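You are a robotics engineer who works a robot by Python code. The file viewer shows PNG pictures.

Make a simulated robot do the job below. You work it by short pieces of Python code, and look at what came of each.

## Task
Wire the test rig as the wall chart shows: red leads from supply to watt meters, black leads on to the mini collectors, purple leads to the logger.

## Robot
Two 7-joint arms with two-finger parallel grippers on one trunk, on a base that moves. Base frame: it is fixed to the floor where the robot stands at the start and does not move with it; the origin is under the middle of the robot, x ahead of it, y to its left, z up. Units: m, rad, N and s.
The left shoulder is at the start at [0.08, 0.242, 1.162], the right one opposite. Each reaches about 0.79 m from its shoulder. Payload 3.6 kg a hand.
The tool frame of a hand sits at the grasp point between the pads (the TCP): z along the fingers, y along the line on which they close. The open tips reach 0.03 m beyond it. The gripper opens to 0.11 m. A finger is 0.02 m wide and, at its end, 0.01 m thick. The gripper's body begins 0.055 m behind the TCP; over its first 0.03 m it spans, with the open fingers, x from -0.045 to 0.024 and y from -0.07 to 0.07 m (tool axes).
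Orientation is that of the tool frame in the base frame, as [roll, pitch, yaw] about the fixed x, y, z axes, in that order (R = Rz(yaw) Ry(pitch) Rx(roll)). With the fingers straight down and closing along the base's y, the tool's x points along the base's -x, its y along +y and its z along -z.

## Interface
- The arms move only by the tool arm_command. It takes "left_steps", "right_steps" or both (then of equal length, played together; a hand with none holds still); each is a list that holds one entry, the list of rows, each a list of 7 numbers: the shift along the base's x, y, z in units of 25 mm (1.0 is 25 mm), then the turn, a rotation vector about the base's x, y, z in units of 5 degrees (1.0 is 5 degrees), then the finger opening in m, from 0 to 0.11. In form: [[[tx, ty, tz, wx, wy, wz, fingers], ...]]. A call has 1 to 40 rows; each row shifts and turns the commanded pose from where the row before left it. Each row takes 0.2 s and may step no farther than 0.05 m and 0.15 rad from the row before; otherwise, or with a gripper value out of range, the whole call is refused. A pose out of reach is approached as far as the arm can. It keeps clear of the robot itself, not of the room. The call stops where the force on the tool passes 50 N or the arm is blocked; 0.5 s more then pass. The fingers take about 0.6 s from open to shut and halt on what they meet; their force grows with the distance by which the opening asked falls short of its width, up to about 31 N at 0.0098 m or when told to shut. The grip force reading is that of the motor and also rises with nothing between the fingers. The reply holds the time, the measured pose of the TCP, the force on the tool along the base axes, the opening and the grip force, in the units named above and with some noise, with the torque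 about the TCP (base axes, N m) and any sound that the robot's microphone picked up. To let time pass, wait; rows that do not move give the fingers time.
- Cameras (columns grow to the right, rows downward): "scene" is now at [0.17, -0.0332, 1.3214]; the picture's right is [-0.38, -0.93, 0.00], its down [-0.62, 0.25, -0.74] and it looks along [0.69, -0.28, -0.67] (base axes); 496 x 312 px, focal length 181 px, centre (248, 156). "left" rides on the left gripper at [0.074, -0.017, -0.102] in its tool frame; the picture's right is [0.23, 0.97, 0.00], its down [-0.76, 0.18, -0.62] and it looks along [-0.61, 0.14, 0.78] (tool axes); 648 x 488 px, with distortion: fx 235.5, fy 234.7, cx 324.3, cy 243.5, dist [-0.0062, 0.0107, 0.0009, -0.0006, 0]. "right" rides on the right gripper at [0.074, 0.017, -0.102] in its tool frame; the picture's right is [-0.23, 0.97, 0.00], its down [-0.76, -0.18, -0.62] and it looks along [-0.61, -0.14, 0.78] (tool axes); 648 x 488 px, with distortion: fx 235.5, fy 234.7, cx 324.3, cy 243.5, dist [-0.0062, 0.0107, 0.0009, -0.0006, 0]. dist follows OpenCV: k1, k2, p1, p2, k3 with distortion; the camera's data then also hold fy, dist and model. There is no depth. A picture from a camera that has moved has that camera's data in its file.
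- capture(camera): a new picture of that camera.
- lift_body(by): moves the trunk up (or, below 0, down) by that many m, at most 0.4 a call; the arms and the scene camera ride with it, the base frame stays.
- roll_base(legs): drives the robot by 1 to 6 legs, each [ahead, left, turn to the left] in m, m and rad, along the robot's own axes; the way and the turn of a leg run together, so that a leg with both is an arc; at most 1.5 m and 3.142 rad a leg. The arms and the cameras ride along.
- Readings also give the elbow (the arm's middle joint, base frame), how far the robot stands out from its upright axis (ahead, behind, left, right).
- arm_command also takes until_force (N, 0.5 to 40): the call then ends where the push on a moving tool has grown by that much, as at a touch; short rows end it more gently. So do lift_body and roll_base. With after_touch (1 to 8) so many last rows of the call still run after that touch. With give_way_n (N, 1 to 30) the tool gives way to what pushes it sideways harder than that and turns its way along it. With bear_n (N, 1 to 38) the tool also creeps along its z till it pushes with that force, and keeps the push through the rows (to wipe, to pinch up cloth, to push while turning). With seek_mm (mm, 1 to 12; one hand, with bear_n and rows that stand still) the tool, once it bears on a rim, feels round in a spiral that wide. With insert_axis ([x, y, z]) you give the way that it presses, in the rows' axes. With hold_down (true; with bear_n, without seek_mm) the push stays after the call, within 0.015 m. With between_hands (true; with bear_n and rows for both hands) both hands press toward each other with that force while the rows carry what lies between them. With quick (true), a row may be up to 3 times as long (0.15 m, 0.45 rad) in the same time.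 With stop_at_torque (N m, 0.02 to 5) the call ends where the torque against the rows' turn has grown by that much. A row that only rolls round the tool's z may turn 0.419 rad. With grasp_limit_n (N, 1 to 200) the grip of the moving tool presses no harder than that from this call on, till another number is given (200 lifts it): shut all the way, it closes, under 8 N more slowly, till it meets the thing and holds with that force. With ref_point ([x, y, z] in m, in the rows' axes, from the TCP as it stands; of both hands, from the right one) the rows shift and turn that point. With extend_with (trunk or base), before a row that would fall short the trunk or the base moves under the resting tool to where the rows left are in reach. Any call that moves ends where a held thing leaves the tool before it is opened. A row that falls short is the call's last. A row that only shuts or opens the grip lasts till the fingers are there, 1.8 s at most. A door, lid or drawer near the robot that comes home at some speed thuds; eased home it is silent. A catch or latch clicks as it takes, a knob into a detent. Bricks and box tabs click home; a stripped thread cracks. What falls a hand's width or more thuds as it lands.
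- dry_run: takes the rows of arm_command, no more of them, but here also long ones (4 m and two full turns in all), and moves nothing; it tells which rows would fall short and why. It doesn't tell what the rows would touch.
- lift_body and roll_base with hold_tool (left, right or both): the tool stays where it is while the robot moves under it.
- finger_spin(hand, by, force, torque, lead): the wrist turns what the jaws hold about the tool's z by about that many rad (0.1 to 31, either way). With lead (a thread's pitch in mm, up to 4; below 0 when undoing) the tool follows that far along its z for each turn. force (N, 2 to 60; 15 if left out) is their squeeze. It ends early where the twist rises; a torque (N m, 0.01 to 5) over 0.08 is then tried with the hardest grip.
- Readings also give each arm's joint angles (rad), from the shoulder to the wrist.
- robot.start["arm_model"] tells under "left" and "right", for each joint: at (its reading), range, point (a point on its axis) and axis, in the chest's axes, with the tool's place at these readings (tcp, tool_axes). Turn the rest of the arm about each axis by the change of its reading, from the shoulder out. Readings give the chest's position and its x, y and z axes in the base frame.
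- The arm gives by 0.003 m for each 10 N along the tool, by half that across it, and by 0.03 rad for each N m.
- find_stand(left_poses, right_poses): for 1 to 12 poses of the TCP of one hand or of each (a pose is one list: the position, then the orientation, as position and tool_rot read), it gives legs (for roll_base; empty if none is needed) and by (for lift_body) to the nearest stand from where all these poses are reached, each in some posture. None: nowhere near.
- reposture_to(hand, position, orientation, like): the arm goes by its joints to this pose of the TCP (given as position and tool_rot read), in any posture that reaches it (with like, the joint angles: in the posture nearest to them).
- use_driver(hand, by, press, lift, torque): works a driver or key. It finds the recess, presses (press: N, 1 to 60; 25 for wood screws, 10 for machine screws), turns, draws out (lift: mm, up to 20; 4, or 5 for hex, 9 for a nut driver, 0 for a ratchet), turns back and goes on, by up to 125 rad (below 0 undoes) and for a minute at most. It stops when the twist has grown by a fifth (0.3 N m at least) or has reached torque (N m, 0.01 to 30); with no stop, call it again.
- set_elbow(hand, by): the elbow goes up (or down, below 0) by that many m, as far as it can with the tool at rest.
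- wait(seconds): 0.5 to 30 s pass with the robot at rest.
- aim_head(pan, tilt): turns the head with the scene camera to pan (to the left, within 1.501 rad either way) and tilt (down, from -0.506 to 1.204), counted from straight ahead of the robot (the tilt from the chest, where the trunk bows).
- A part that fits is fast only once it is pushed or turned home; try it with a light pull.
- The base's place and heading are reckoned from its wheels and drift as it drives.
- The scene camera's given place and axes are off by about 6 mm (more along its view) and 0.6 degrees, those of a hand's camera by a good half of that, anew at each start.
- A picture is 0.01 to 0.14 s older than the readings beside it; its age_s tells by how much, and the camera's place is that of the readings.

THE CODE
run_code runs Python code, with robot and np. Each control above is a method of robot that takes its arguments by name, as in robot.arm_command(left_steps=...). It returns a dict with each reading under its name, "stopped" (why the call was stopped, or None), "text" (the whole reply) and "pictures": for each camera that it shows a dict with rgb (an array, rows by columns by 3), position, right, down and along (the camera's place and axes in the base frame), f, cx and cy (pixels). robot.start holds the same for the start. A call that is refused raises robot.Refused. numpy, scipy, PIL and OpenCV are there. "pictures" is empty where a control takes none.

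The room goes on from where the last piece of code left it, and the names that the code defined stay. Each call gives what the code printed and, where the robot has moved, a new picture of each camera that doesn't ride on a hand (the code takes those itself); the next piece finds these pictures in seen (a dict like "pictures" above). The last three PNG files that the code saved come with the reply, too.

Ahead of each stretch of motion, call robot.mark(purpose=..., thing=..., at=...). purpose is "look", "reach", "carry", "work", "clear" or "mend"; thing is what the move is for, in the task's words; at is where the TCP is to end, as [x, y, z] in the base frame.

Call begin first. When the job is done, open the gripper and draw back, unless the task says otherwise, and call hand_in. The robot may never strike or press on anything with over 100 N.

Request:
begin()

```text
The code runs in /workdir/runs/start0.
clock: 0.0
left_position: [0.4081, 0.0528, 1.1762]
left_tool_rot: [-3.141, 0.0, -3.141]
left_wrist_force: [-0.3, 0.3, 0.3]
left_moment: [-0.02, -0.01, -0.01]
left_finger_gap: 0.1096
left_finger_force: 0.0
left_joint angles: [2.475, 0.356, -1.785, 1.744, 2.845, -1.857, 1.887]
left_elbow: [0.3082, 0.3249, 1.361]
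right_position: [0.2546, -0.5531, 1.139]
right_tool_rot: [-3.141, 0.0, -3.14]
right_wrist_force: [0.5, 1.0, -0.2]
right_moment: [0.0, 0.01, 0.03]
right_finger_gap: 0.11
right_finger_force: 0.1
right_joint angles: [2.012, 0.101, 1.189, 1.913, 0.375, 2.255, 0.22]
right_elbow: [0.3737, -0.3006, 1.2573]
trunk travel left (down, up): [-0.278, 0.485]
robot x, y, heading: [0.001, 0.0035, -0.003]
stands out: [0.463, 0.286, 0.386, 0.623]
chest position: [0.0612, -0.0008, 1.1642]
chest axes: [[0.9858, 0.0, -0.1681], [0.0, 1.0, 0.0001], [0.1681, -0.0001, 0.9858]]
head pan, tilt: [-0.386, 0.731]
at 0 s; pictures: scene
```

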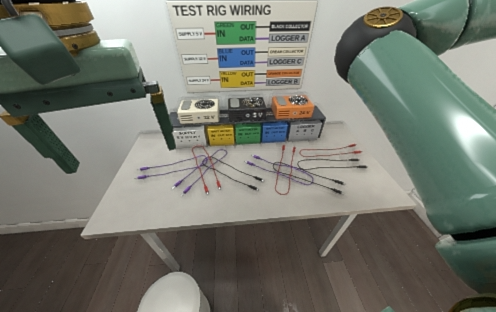

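```python
from PIL import Image
import cv2, json
print(robot.start.keys())
print(robot.start['text'])
print(robot.start['arm_model'])
def save(p,name,scale=1,crop=None):
    im=Image.fromarray(np.asarray(p['rgb']).astype(np.uint8))
    if crop: im=im.crop(crop)
    if scale!=1: im=im.resize((int(im.width*scale),int(im.height*scale)),Image.LANCZOS)
    im.save(name)
s=robot.capture(camera='scene')
print(s.keys(), s['text'])
p=s['pictures']['scene']
print({k:v for k,v in p.items() if k!='rgb'})
save(p,'s.png',4,(110,0,400,240))
l=robot.capture(camera='left')['pictures']['left'];save(l,'l.png',1.5)
r=robot.capture(camera='right')['pictures']['right'];save(r,'r.png',1.5)
print({k:v for k,v in l.items() if k!='rgb'})
```

```text
dict_keys(['stopped', 'text', 'clock', 'left_position', 'left_tool_rot', 'left_wrist_force', 'left_moment', 'left_finger_gap', 'left_finger_force', 'left_joint angles', 'left_elbow', 'right_position', 'right_tool_rot', 'right_wrist_force', 'right_moment', 'right_finger_gap', 'right_finger_force', 'right_joint angles', 'right_elbow', 'trunk travel left (down, up)', 'robot x, y, heading', 'stands out', 'chest position', 'chest axes', 'head pan, tilt', 'pictures', 'arm_model'])
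clock: 0.0
left_position: [0.4081, 0.0528, 1.1762]
left_tool_rot: [-3.141, 0.0, -3.141]
left_wrist_force: [-0.3, 0.3, 0.3]
left_moment: [-0.02, -0.01, -0.01]
left_finger_gap: 0.1096
left_finger_force: 0.0
left_joint angles: [2.475, 0.356, -1.785, 1.744, 2.845, -1.857, 1.887]
left_elbow: [0.3082, 0.3249, 1.361]
right_position: [0.2546, -0.5531, 1.139]
right_tool_rot: [-3.141, 0.0, -3.14]
right_wrist_force: [0.5, 1.0, -0.2]
right_moment: [0.0, 0.01, 0.03]
right_finger_gap: 0.11
right_finger_force: 0.1
right_joint angles: [2.012, 0.101, 1.189, 1.913, 0.375, 2.255, 0.22]
right_elbow: [0.3737, -0.3006, 1.2573]
trunk travel left (down, up): [-0.278, 0.485]
robot x, y, heading: [0.001, 0.0035, -0.003]
stands out: [0.463, 0.286, 0.386, 0.623]
chest position: [0.0612, -0.0008, 1.1642]
chest axes: [[0.9858, 0.0, -0.1681], [0.0, 1.0, 0.0001], [0.1681, -0.0001, 0.9858]]
head pan, tilt: [-0.386, 0.731]
{'left': {'at': [2.47488, 0.35605, -1.78512, 1.74323, 2.84489, -1.85773, 1.88722], 'range': [[-1.15192, 2.96706], [-0.40143, 2.56563], [-2.56563, 2.56563], [0.03491, 2.51327], [-2.86234, 2.86234], [-2.86234, 2.86234], [-3.00197, 3.00197]], 'point': [[0.0194, 0.1738, 0.0002], [0.0194, 0.2419, 0.0002], [0.0736, 0.2745, 0.0691], [0.2111, 0.3239, 0.234], [0.2548, 0.2407, 0.2566], [0.3082, 0.0523, 0.2582], [0.3174, 0.0523, 0.204]], 'axis': [[0.0, -1.0, 0.0001], [-0.7862, 0.0001, 0.618], [-0.5792, -0.3486, -0.7369], [0.7224, 0.1993, -0.6621], [-0.2727, 0.9621, -0.008], [-0.8955, 0.269, 0.3546], [-0.1683, -0.0001, 0.9857]], 'slides': [False, False, False, False, False, False, False], 'tcp': [0.3401, 0.0523, 0.0709], 'tool_axes': [[-0.9857, -0.0006, -0.1682], [-0.0006, 1.0, 0.0], [0.1683, 0.0001, -0.9857]]}, 'right': {'at': [2.01271, 0.10088, 1.18909, 1.9134, 0.37525, 2.25497, 0.21904], 'range':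 [[-1.15192, 2.96706], [-0.40143, 2.56563], [-2.56563, 2.56563], [0.03491, 2.51327], [-2.86234, 2.86234], [-2.86234, 2.86234], [-3.00197, 3.00197]], 'point': [[0.0193, -0.1735, 0.0002], [0.0193, -0.2416, 0.0002], [0.1035, -0.251, 0.0401], [0.2927, -0.2999, 0.1418], [0.266, -0.3887, 0.169], [0.1619, -0.5524, 0.1957], [0.1711, -0.5524, 0.1415]], 'axis': [[0.0, -1.0, 0.0001], [0.4282, -0.0001, -0.9037], [0.8991, -0.1007, 0.426], [0.3634, -0.3708, -0.8547], [-0.5319, -0.8358, 0.1364], [0.2695, -0.8453, -0.4614], [0.168, -0.0001, -0.9858]], 'slides': [False, False, False, False, False, False, False], 'tcp': [0.1938, -0.5524, 0.0084], 'tool_axes': [[-0.9858, 0.0, -0.168], [0.0, 1.0, -0.0001], [0.168, -0.0001, -0.9858]]}}
dict_keys(['stopped', 'text', 'taken', 'pictures']) taken
{'position': array([ 0.17  , -0.0332,  1.3214]), 'right': array([-3.759e-01, -9.267e-01,  1.000e-04]), 'down': array([-0.6197,  0.2513, -0.7435]), 'along': array([ 0.6889, -0.2795, -0.6688]), 'f': 181.4, 'cx': 248.0, 'cy': 156.0, 'age_s': 0.074}
{'position': array([0.3354, 0.0353, 1.2782]), 'right': array([-0.2266,  0.974 ,  0.001 ]), 'down': array([0.7623, 0.1768, 0.6226]), 'along': array([ 0.6062,  0.1418, -0.7825]), 'f': 235.5, 'cx': 324.3, 'cy': 243.5, 'fy': 234.7, 'dist': array([-0.0062,  0.0107,  0.0009, -0.0006,  0.    ]), 'model': 'radial', 'age_s': 0.084}
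at 0 s; pictures: s.png, l.png, r.png
```

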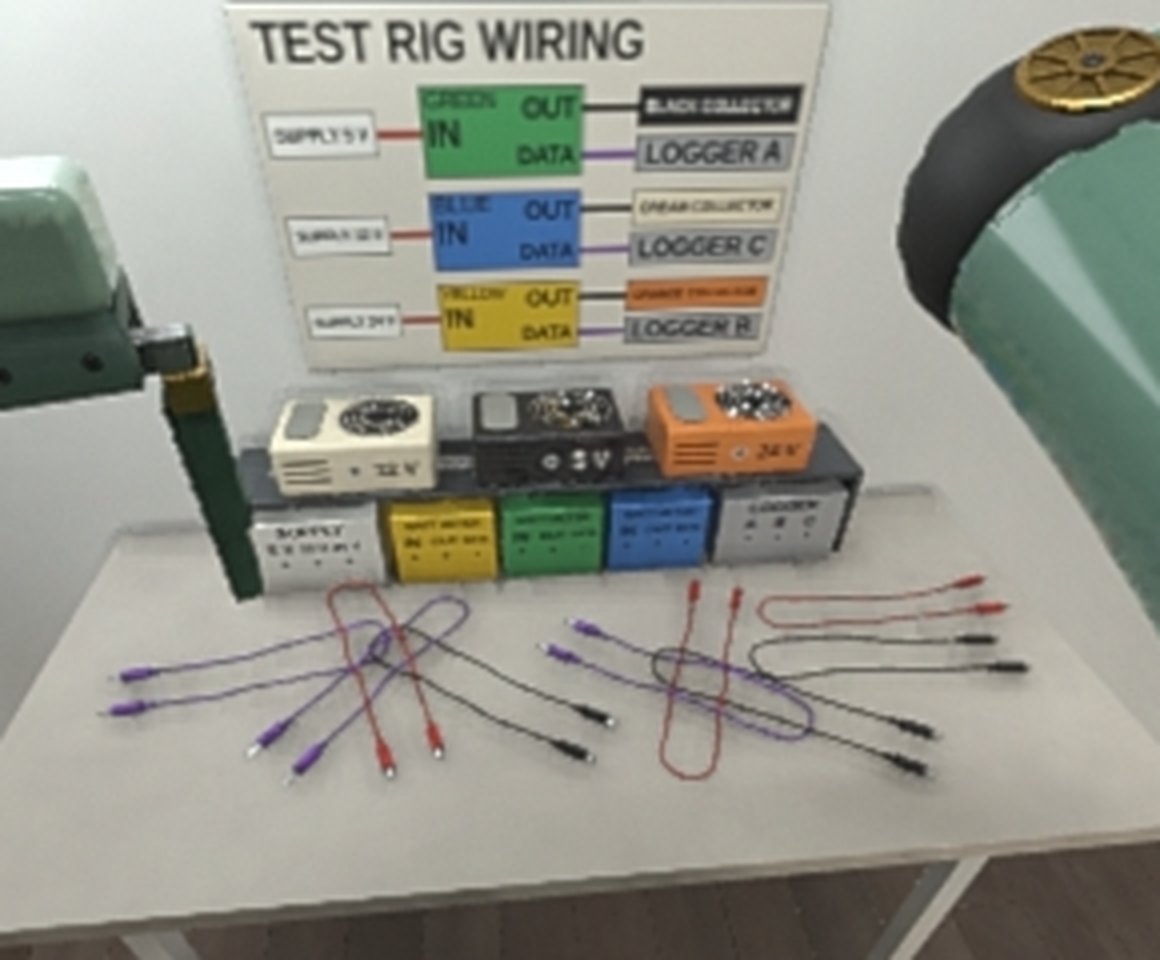

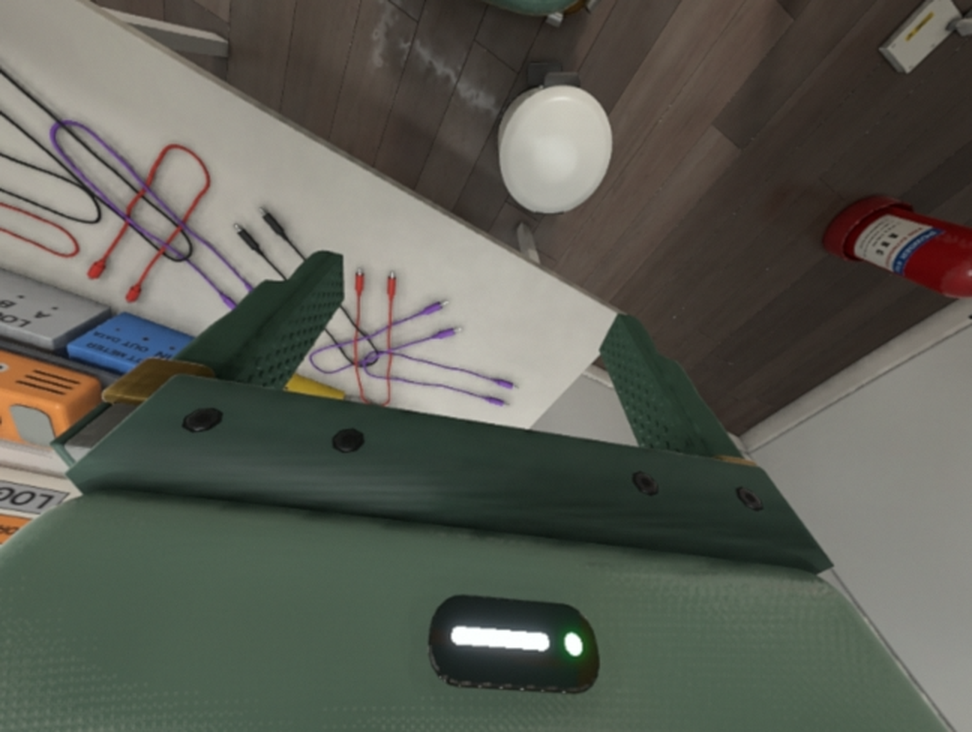

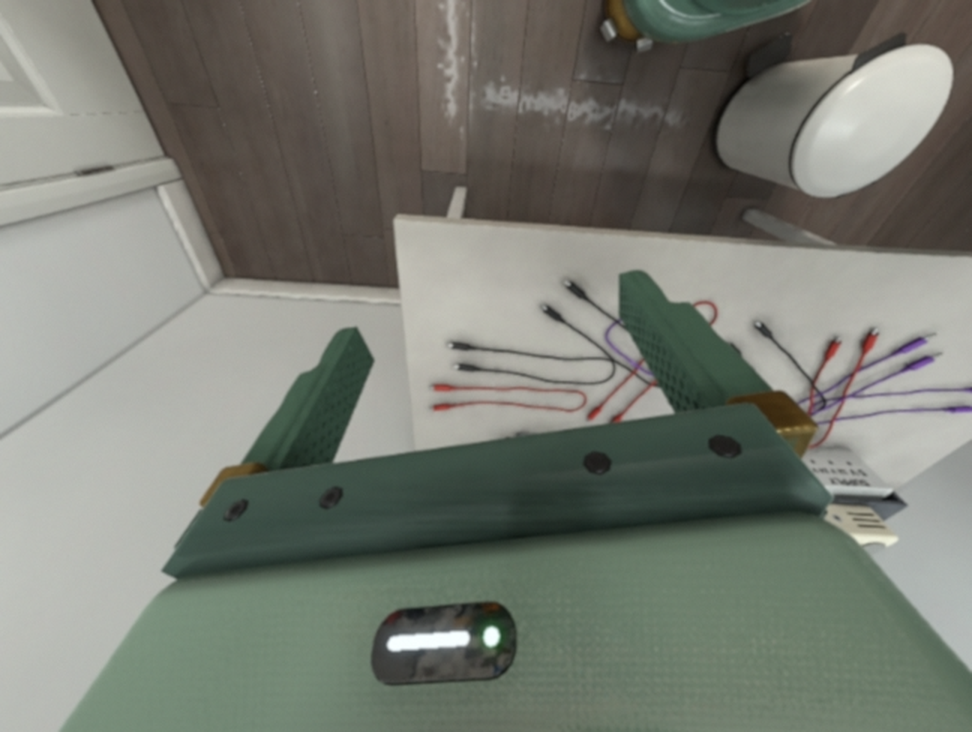

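```python
import pickle
from scipy.spatial.transform import Rotation as Rot
def ray(p,u,v):
    f=p['f']; fy=p.get('fy',f)
    if 'dist' in p:
        K=np.array([[f,0,p['cx']],[0,fy,p['cy']],[0,0,1]])
        x,y=cv2.undistortPoints(np.array([[[u,v]]],float),K,np.asarray(p['dist'],float))[0,0]
    else: x,y=(u-p['cx'])/f,(v-p['cy'])/fy
    d=np.asarray(p['along'])+x*np.asarray(p['right'])+y*np.asarray(p['down'])
    return np.asarray(p['position'],float),d/np.linalg.norm(d)
def proj(p,X):
    X=np.atleast_2d(X)-p['position']
    z=X@p['along'];x=X@p['right']/z;y=X@p['down']/z
    if 'dist' in p:
        k1,k2,p1,p2,k3=p['dist'];r2=x*x+y*y;c=1+k1*r2+k2*r2*r2+k3*r2**3
        x,y=x*c+2*p1*x*y+p2*(r2+2*x*x),y*c+p1*(r2+2*y*y)+2*p2*x*y
    return np.stack([p['cx']+p['f']*x,p['cy']+p.get('fy',p['f'])*y],1)
def onz(p,u,v,z):
    o,d=ray(p,u,v);return o+d*(z-o[2])/d[2]
def tri(obs):
    A=np.zeros((3,3));b=np.zeros(3);R=[]
    for p,u,v in obs:
        o,d=ray(p,u,v);M=np.eye(3)-np.outer(d,d);A+=M;b+=M@o;R.append((o,M))
    X=np.linalg.solve(A,b)
    return X,[np.linalg.norm(M@(X-o)) for o,M in R]
def avg(cam,n=6):
    ps=[robot.capture(camera=cam)['pictures'][cam] for _ in range(n)]
    q=dict(ps[0]);q['rgb']=np.mean([x['rgb'] for x in ps],0).round().astype(np.uint8)
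    for k in('position','right','down','along'): q[k]=np.mean([x[k] for x in ps],0)
    return q
np.set_printoptions(precision=4,suppress=True,linewidth=150)
S0=avg('scene');L0=avg('left');R0=avg('right')
s=lambda u,v:(S0,110+u/4-.375,v/4-.375)
l=lambda u,v:(L0,u/1.5-.17,v/1.5-.17)
r=lambda u,v:(R0,u/1.5-.17,v/1.5-.17)
print(tri([s(391,772),l(391,273),r(874,331)]))
print(tri([s(439,754),l(359,272),r(838,340)]))
print(tri([s(610,720),l(238,227)]))
print(tri([s(590,758),l(263,209),r(758,324)]))
print(tri([s(694,590),l(133,296),r(616,420)]))
print(tri([s(736,597),l(95,272),r(593,413)]))
save(S0,'s.png',6,(150,0,330,160))
save(L0,'l.png',3,(0,60,400,380))
save(R0,'r.png',3,(250,130,648,380))
```

```text
(array([ 0.5763, -0.0491,  0.805 ]), [np.float64(0.0031611973881732723), np.float64(0.006615049857555275), np.float64(0.005255585854575375)])
(array([ 0.5827, -0.093 ,  0.8045]), [np.float64(0.0024802352603894525), np.float64(0.004455510894016374), np.float64(0.004964330660377773)])
(array([ 0.5416, -0.2366,  0.8268]), [np.float64(0.00280145689049705), np.float64(0.0028014568904972744)])
(array([ 0.5255, -0.214 ,  0.8049]), [np.float64(0.001986322868066905), np.float64(0.006505571963159003), np.float64(0.00518568592581996)])
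(array([ 0.6928, -0.4155,  0.8062]), [np.float64(0.002659032226472356), np.float64(0.0021308317838849415), np.float64(0.0006240243792371545)])
(array([ 0.6664, -0.4544,  0.8038]), [np.float64(0.0030701361665179143), np.float64(0.0033667177747969054), np.float64(0.0006788578518677793)])
at 0 s; pictures: s.png, l.png, r.png
```

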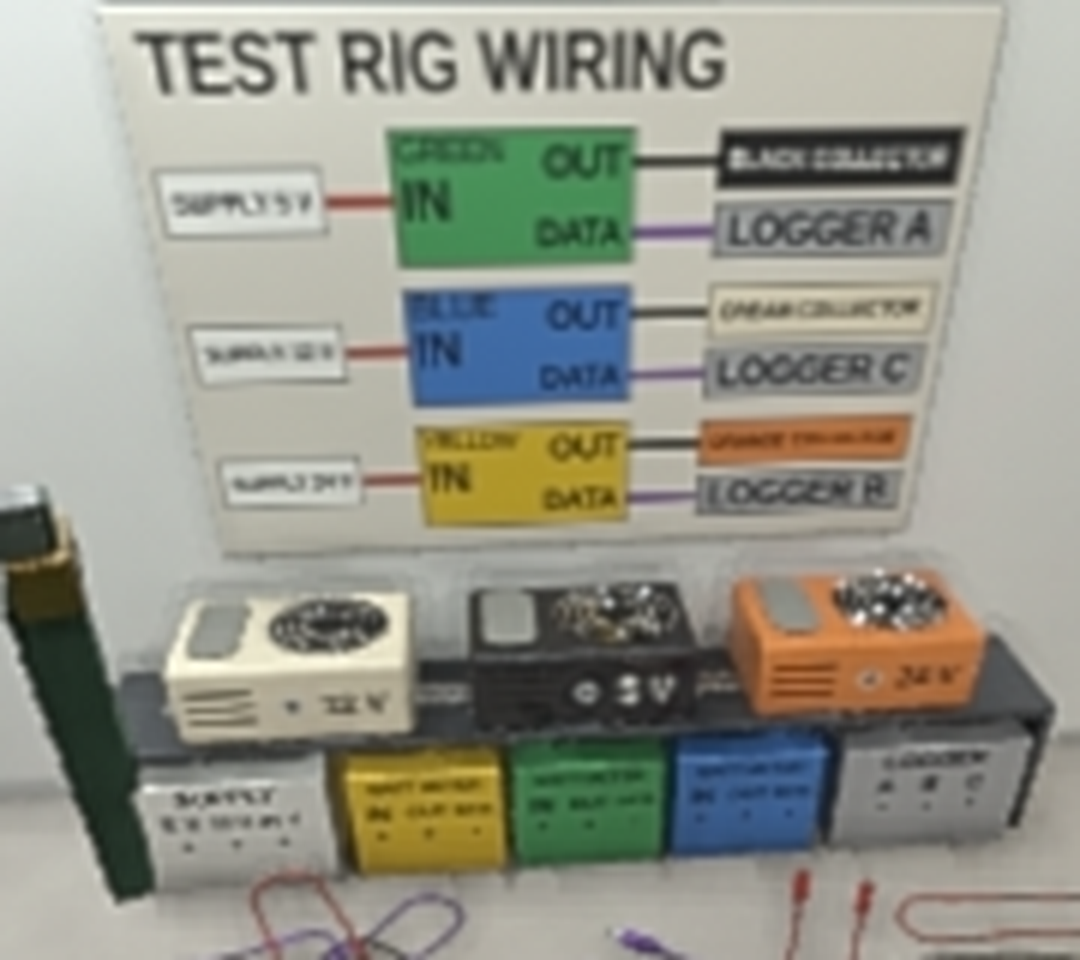

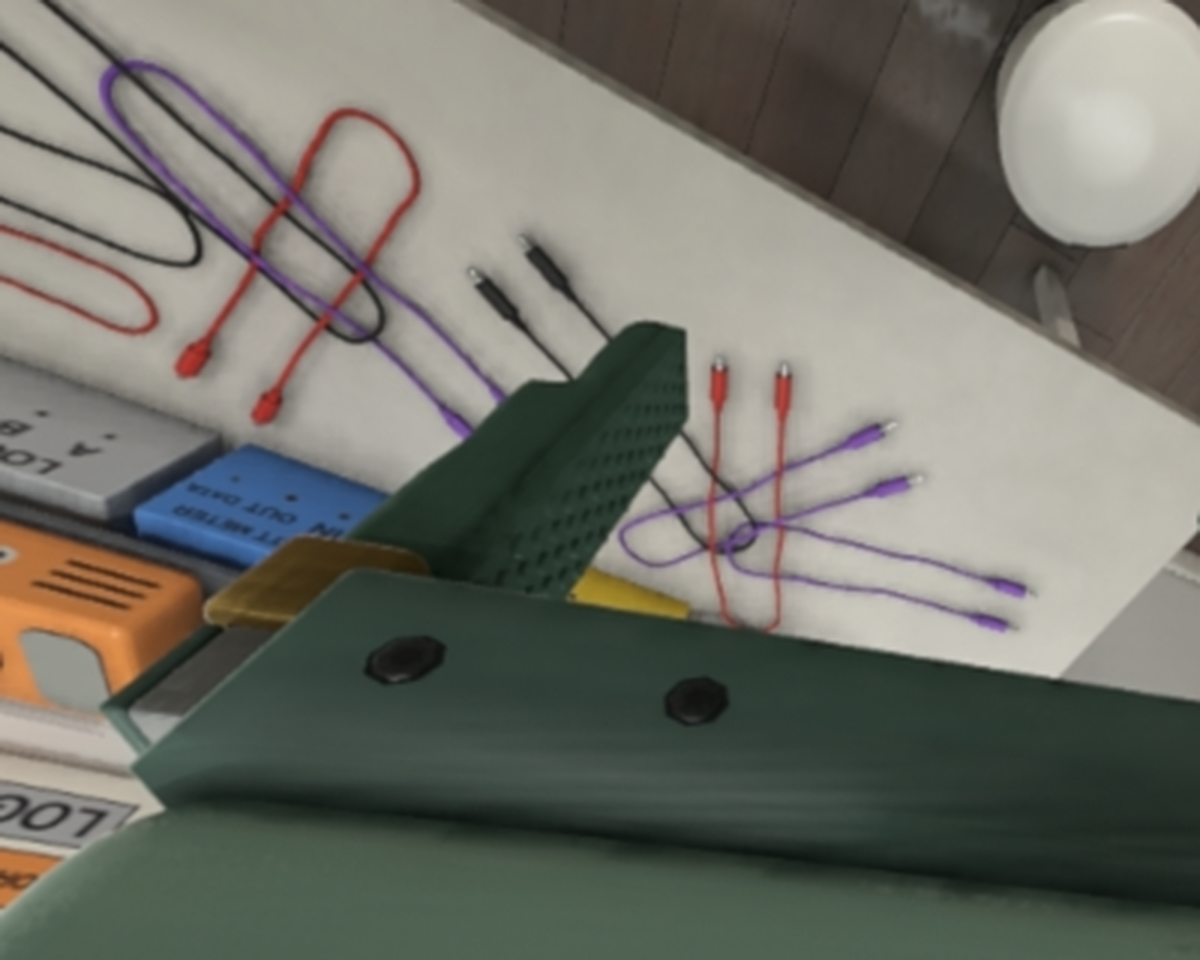

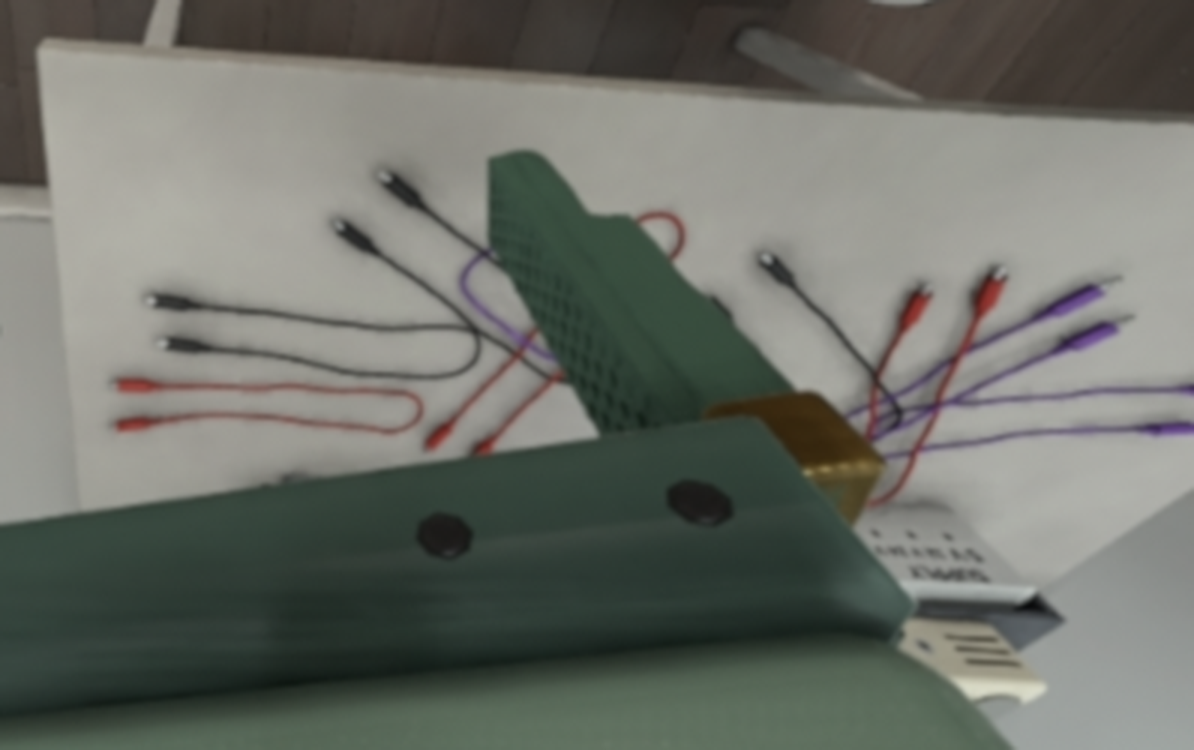

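```python
ZT=0.80
for n,(u,v) in dict(fl=(81,236),fr=(422,203),bl=(140,131),br=(343,121)).items(): print(n,onz(S0,u,v,ZT))
print('R corner',onz(R0,396/1.5,217/1.5,ZT),onz(R0,970/1.5,256/1.5,ZT), 'L',onz(L0,617/1.5,313/1.5,ZT),onz(L0,152,60,ZT))
# box front bottom
for u,v in [(150+152/6,892/6),(150+360/6,874/6),(150+505/6,866/6),(150+820/6,847/6),(150+1010/6,832/6)]: print('box',onz(S0,u-.4,v-.4,ZT))
print('bin top',tri([(S0,169,298),(L0,556/1.5,148/1.5),(R0,872/1.5,120/1.5)]))
print('legs',onz(S0,176,268,0),onz(S0,323,255,0),onz(L0,523/1.5,228/1.5,0),onz(R0,750/1.5,214/1.5,0))
def topdown(p,z,x0,x1,y0,y1,res=0.001,T=None):
    xs=np.arange(x1,x0,-res);ys=np.arange(y1,y0,-res)
    X,Y=np.meshgrid(xs,ys,indexing='ij');P=np.stack([X,Y,np.full_like(X,z)],-1).reshape(-1,3)
    if T is not None: P=T(P)
    uv=proj(p,P).reshape(len(xs),len(ys),2).astype(np.float32)
    return cv2.remap(np.asarray(p['rgb']).astype(np.uint8),uv[...,0],uv[...,1],cv2.INTER_CUBIC)
Image.fromarray(topdown(S0,.803,0.1,1.15,-1.0,0.4,0.0012)).save('s.png')
save(S0,'r.png',2.5)
```

```text
fl [0.5684 0.3248 0.8   ]
fr [ 0.2716 -0.7011  0.8   ]
bl [1.0888 0.1855 0.8   ]
br [ 0.7771 -0.8405  0.8   ]
R corner [ 0.2751 -0.6692  0.8   ] [0.4871 0.0177 0.8   ] L [0.5589 0.2955 0.8   ] [ 0.4024 -0.23    0.8   ]
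box [0.8793 0.0348 0.8   ]
box [ 0.8419 -0.1151  0.8   ]
box [ 0.8095 -0.2214  0.8   ]
box [ 0.739  -0.4598  0.8   ]
box [ 0.6988 -0.6117  0.8   ]
bin top (array([0.4193, 0.2031, 0.3867]), [np.float64(0.024332982178563743), np.float64(0.015835422972216157), np.float64(0.011741163399825932)])
legs [0.7036 0.252  0.    ] [ 0.4101 -0.6794  0.    ] [0.6905 0.2519 0.    ] [0.7085 0.2492 0.    ]
at 0 s; pictures: s.png, r.png
```

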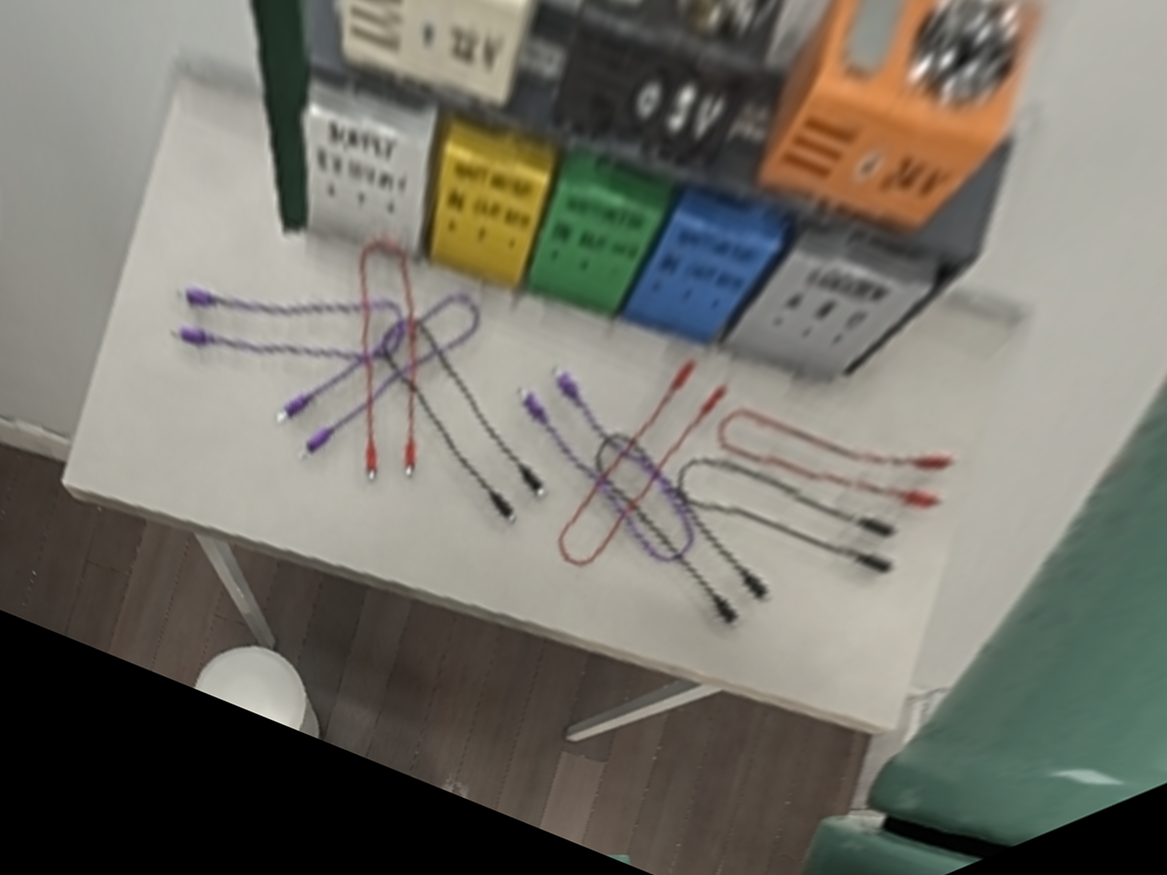

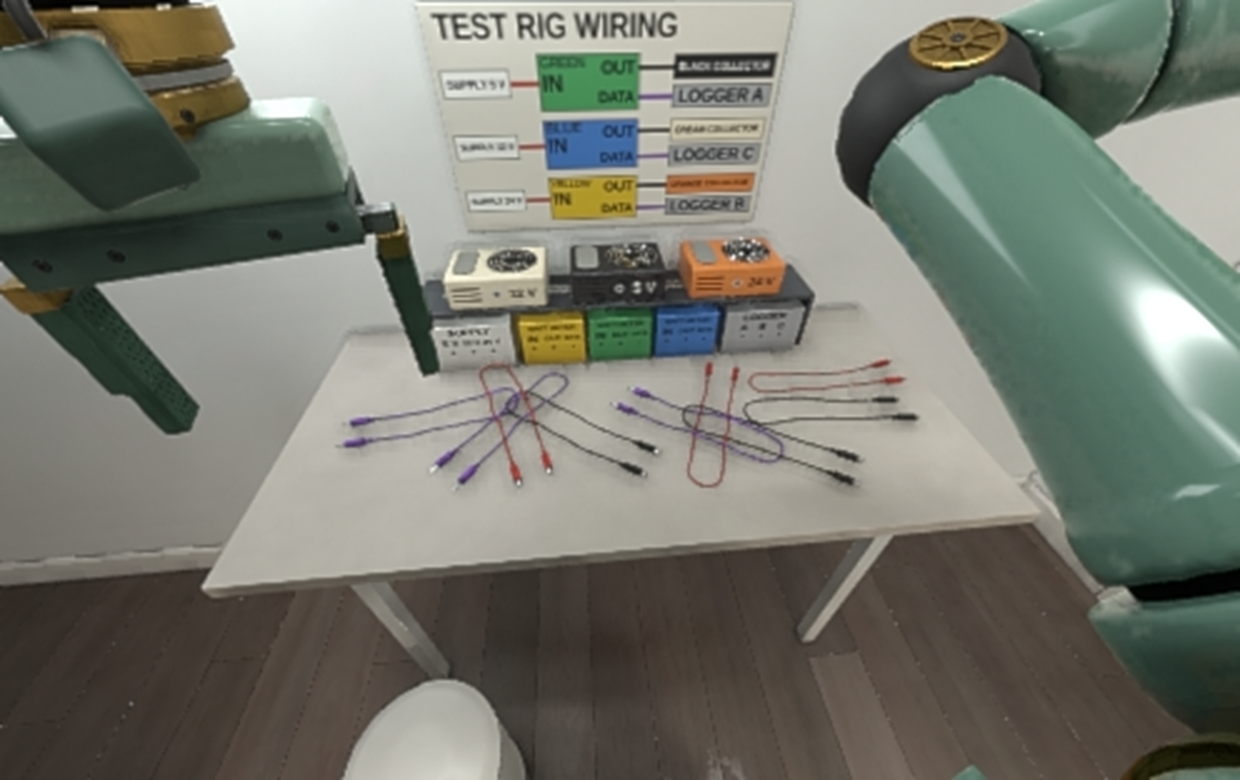

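```python
TH=-0.285
def T2B(P):
    P=np.asarray(P,float);c,s_=np.cos(TH),np.sin(TH)
    return P@np.array([[c,s_,0],[-s_,c,0],[0,0,1]])
def B2T(P):
    P=np.asarray(P,float);c,s_=np.cos(TH),np.sin(TH)
    return P@np.array([[c,-s_,0],[s_,c,0],[0,0,1]])
a=topdown(L0,0.0,-0.1,0.9,-0.6,0.7,0.002);b=topdown(R0,0.0,-0.1,0.9,-0.6,0.7,0.002);c=topdown(S0,0.0,-0.1,0.9,-0.6,0.7,0.002)
im=np.vstack([np.hstack([a,b]),np.hstack([c,topdown(L0,0.3,-0.1,0.9,-0.6,0.7,0.002)])]).copy()
for oy in (0,500):
  for ox in (0,650):
    for x in np.arange(0,0.9,0.1): cv2.line(im,(ox,oy+int((0.9-x)/.002)),(ox+650,oy+int((0.9-x)/.002)),(255,255,0),1);cv2.putText(im,'%.1f'%x,(ox,oy+int((0.9-x)/.002)),0,.4,(255,0,0))
    for y in np.arange(-0.5,0.7,0.1): cv2.line(im,(ox+int((0.7-y)/.002),oy),(ox+int((0.7-y)/.002),oy+500),(255,255,0),1);cv2.putText(im,'%.1f'%y,(ox+int((0.7-y)/.002),oy+12),0,.4,(255,0,0))
Image.fromarray(im).save('s.png')
save(L0,'l.png',4,(280,0,460,190));save(R0,'r.png',4,(380,0,648,190))
```

```text
at 0 s; pictures: s.png, l.png, r.png
```

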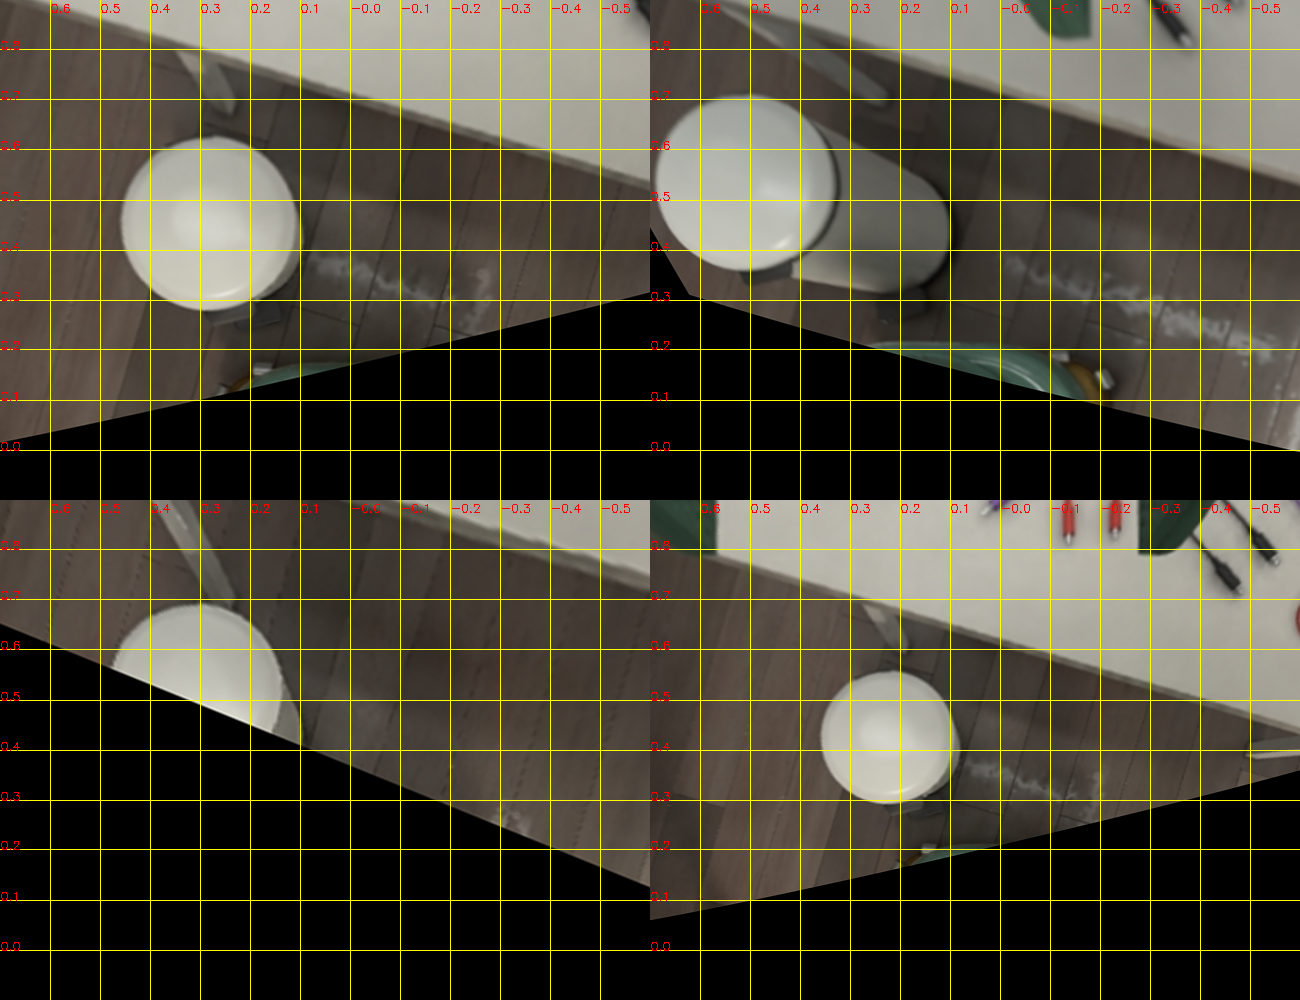

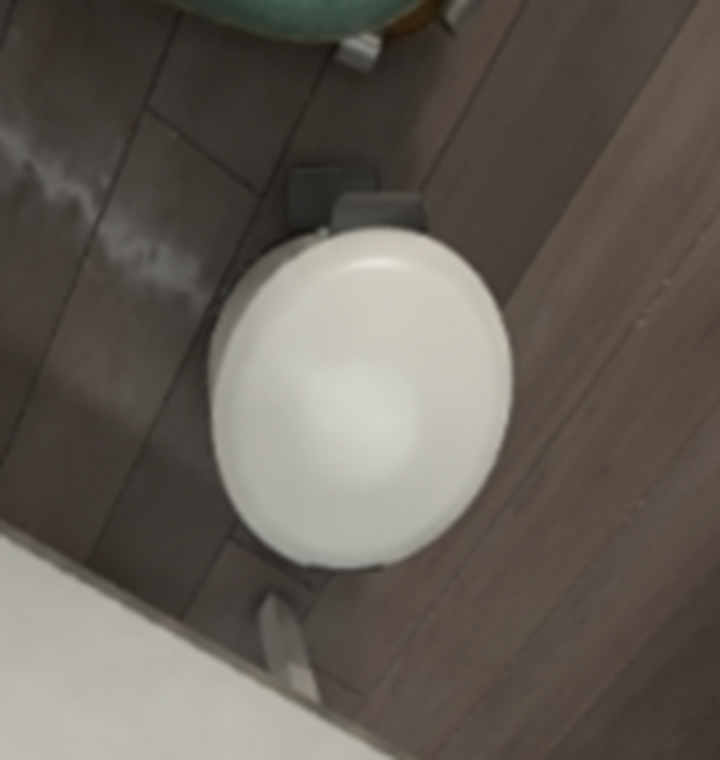

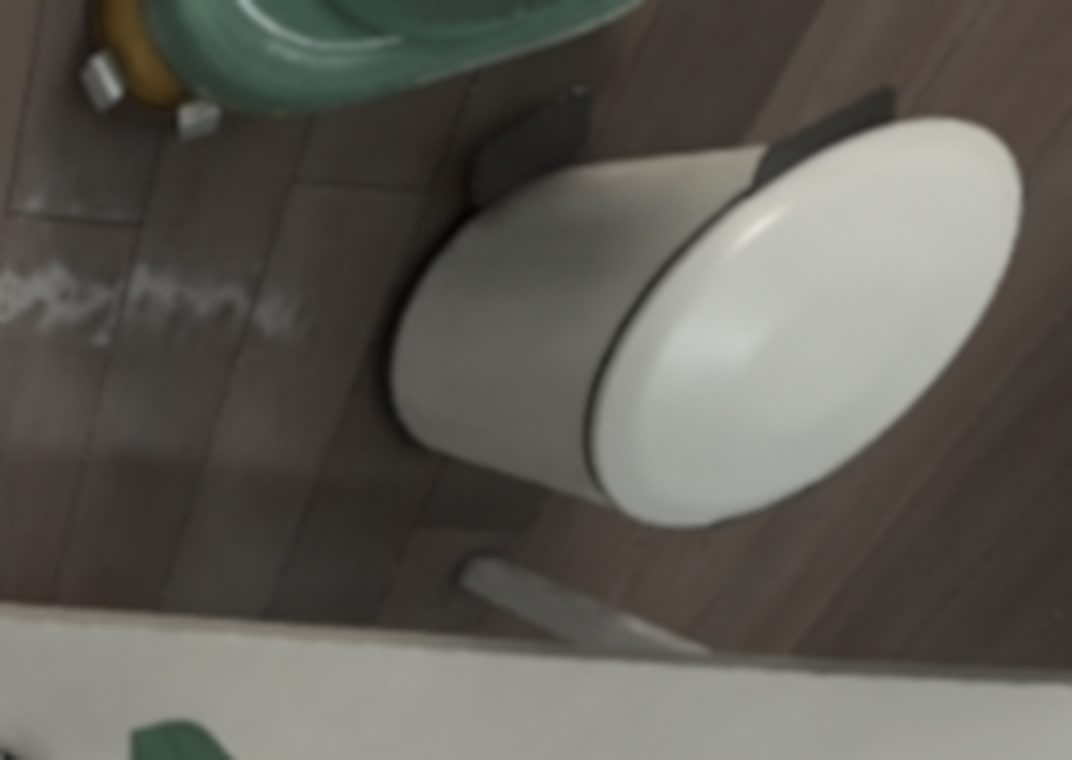

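```python
AM=robot.start['arm_model']
def rpy2R(r): return Rot.from_euler('xyz',r).as_matrix()
def R2rpy(R): return Rot.from_matrix(R).as_euler('xyz')
def rv(a,t):
    K=np.array([[0,-a[2],a[1]],[a[2],0,-a[0]],[-a[1],a[0],0]]);return np.eye(3)+np.sin(t)*K+(1-np.cos(t))*K@K
MD={}
for h in('left','right'):
    m=AM[h];ax=np.array(m['axis']);ax/=np.linalg.norm(ax,axis=1)[:,None]
    U,_,V=np.linalg.svd(np.array(m['tool_axes']).T)
    MD[h]=dict(at=np.array(m['at']),rng=np.array(m['range']),pt=np.array(m['point']),ax=ax,tcp=np.array(m['tcp']),R=U@V)
def fk(h,q,chest):
    m=MD[h];R=chest[1].copy();t=chest[0].copy();P=[];A=[]
    for i in range(7):
        P.append(R@m['pt'][i]+t);A.append(R@m['ax'][i])
        Ri=rv(m['ax'][i],q[i]-m['at'][i]);t=t+R@(m['pt'][i]-Ri@m['pt'][i]);R=R@Ri
    return R@m['tcp']+t,R@m['R'],np.array(P),np.array(A)
def chest_of(o): return np.array(o['chest position'],float),np.array(o['chest axes'],float).T
st=robot.start
for h in('left','right'):
    p_,R_,P,A=fk(h,st[h+'_joint angles'],chest_of(st));print(h,p_,R2rpy(R_),P[3],st[h+'_position'],st[h+'_elbow'])
Rl=rpy2R(st['left_tool_rot']);pl=np.array(st['left_position'])
im=np.array(Image.fromarray(S0['rgb']).crop((0,0,200,200)).resize((1000,1000),Image.LANCZOS))
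def dr(P,c,txt=''):
    uv=(proj(S0,pl+np.array(P)@Rl.T)+.5)*5
    for i,x in enumerate(uv):
        cv2.circle(im,tuple(int(a) for a in x),4,c,-1)
        if i: cv2.line(im,tuple(int(a) for a in x),tuple(int(a) for a in uv[i-1]),c,1)
dr([[0.074,-0.017,-0.102]],(255,0,0))
dr([[0.024,.07,-0.055],[0.024,-.07,-0.055],[-0.045,-.07,-0.055],[-0.045,-.07,-0.085],[0.024,-.07,-0.085],[0.024,.07,-0.085]],(255,255,0))
for y in(.055,-.055): dr([[.01,y,-.05],[.01,y,.03],[-.01,y,.03],[-.01,y,-.05]],(0,255,255))
dr([[0,0,0],[0,0,-0.19]],(255,0,255))
Image.fromarray(im).save('s.png')
for n,p,h in(('l.png',L0,'left'),('r.png',R0,'right')):
    Rl_=rpy2R(st[h+'_tool_rot']);pl_=np.array(st[h+'_position'])
    im=np.array(Image.fromarray(p['rgb']).crop((100,130,560,330)).resize((1380,600),Image.LANCZOS))
    for y in(.055,-.055):
        uv=(proj(p,pl_+np.array([[.01,y,-.05],[.01,y,.03],[-.01,y,.03],[-.01,y,-.05]])@Rl_.T)+.5-[100,130])*3
        cv2.polylines(im,[uv.round().astype(np.int32)],False,(255,255,0),1)
    Image.fromarray(im).save(n)
```

```text
left [0.4081 0.0514 1.1768] [-3.1416 -0.0001 -3.1416] [0.3086 0.3231 1.3595] [0.4081, 0.0528, 1.1762] [0.3082, 0.3249, 1.361]
right [ 0.2536 -0.5533  1.1398] [-3.1416 -0.0011  3.1408] [ 0.3736 -0.3008  1.2545] [0.2546, -0.5531, 1.139] [0.3737, -0.3006, 1.2573]
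at 0 s; pictures: s.png, l.png, r.png
```

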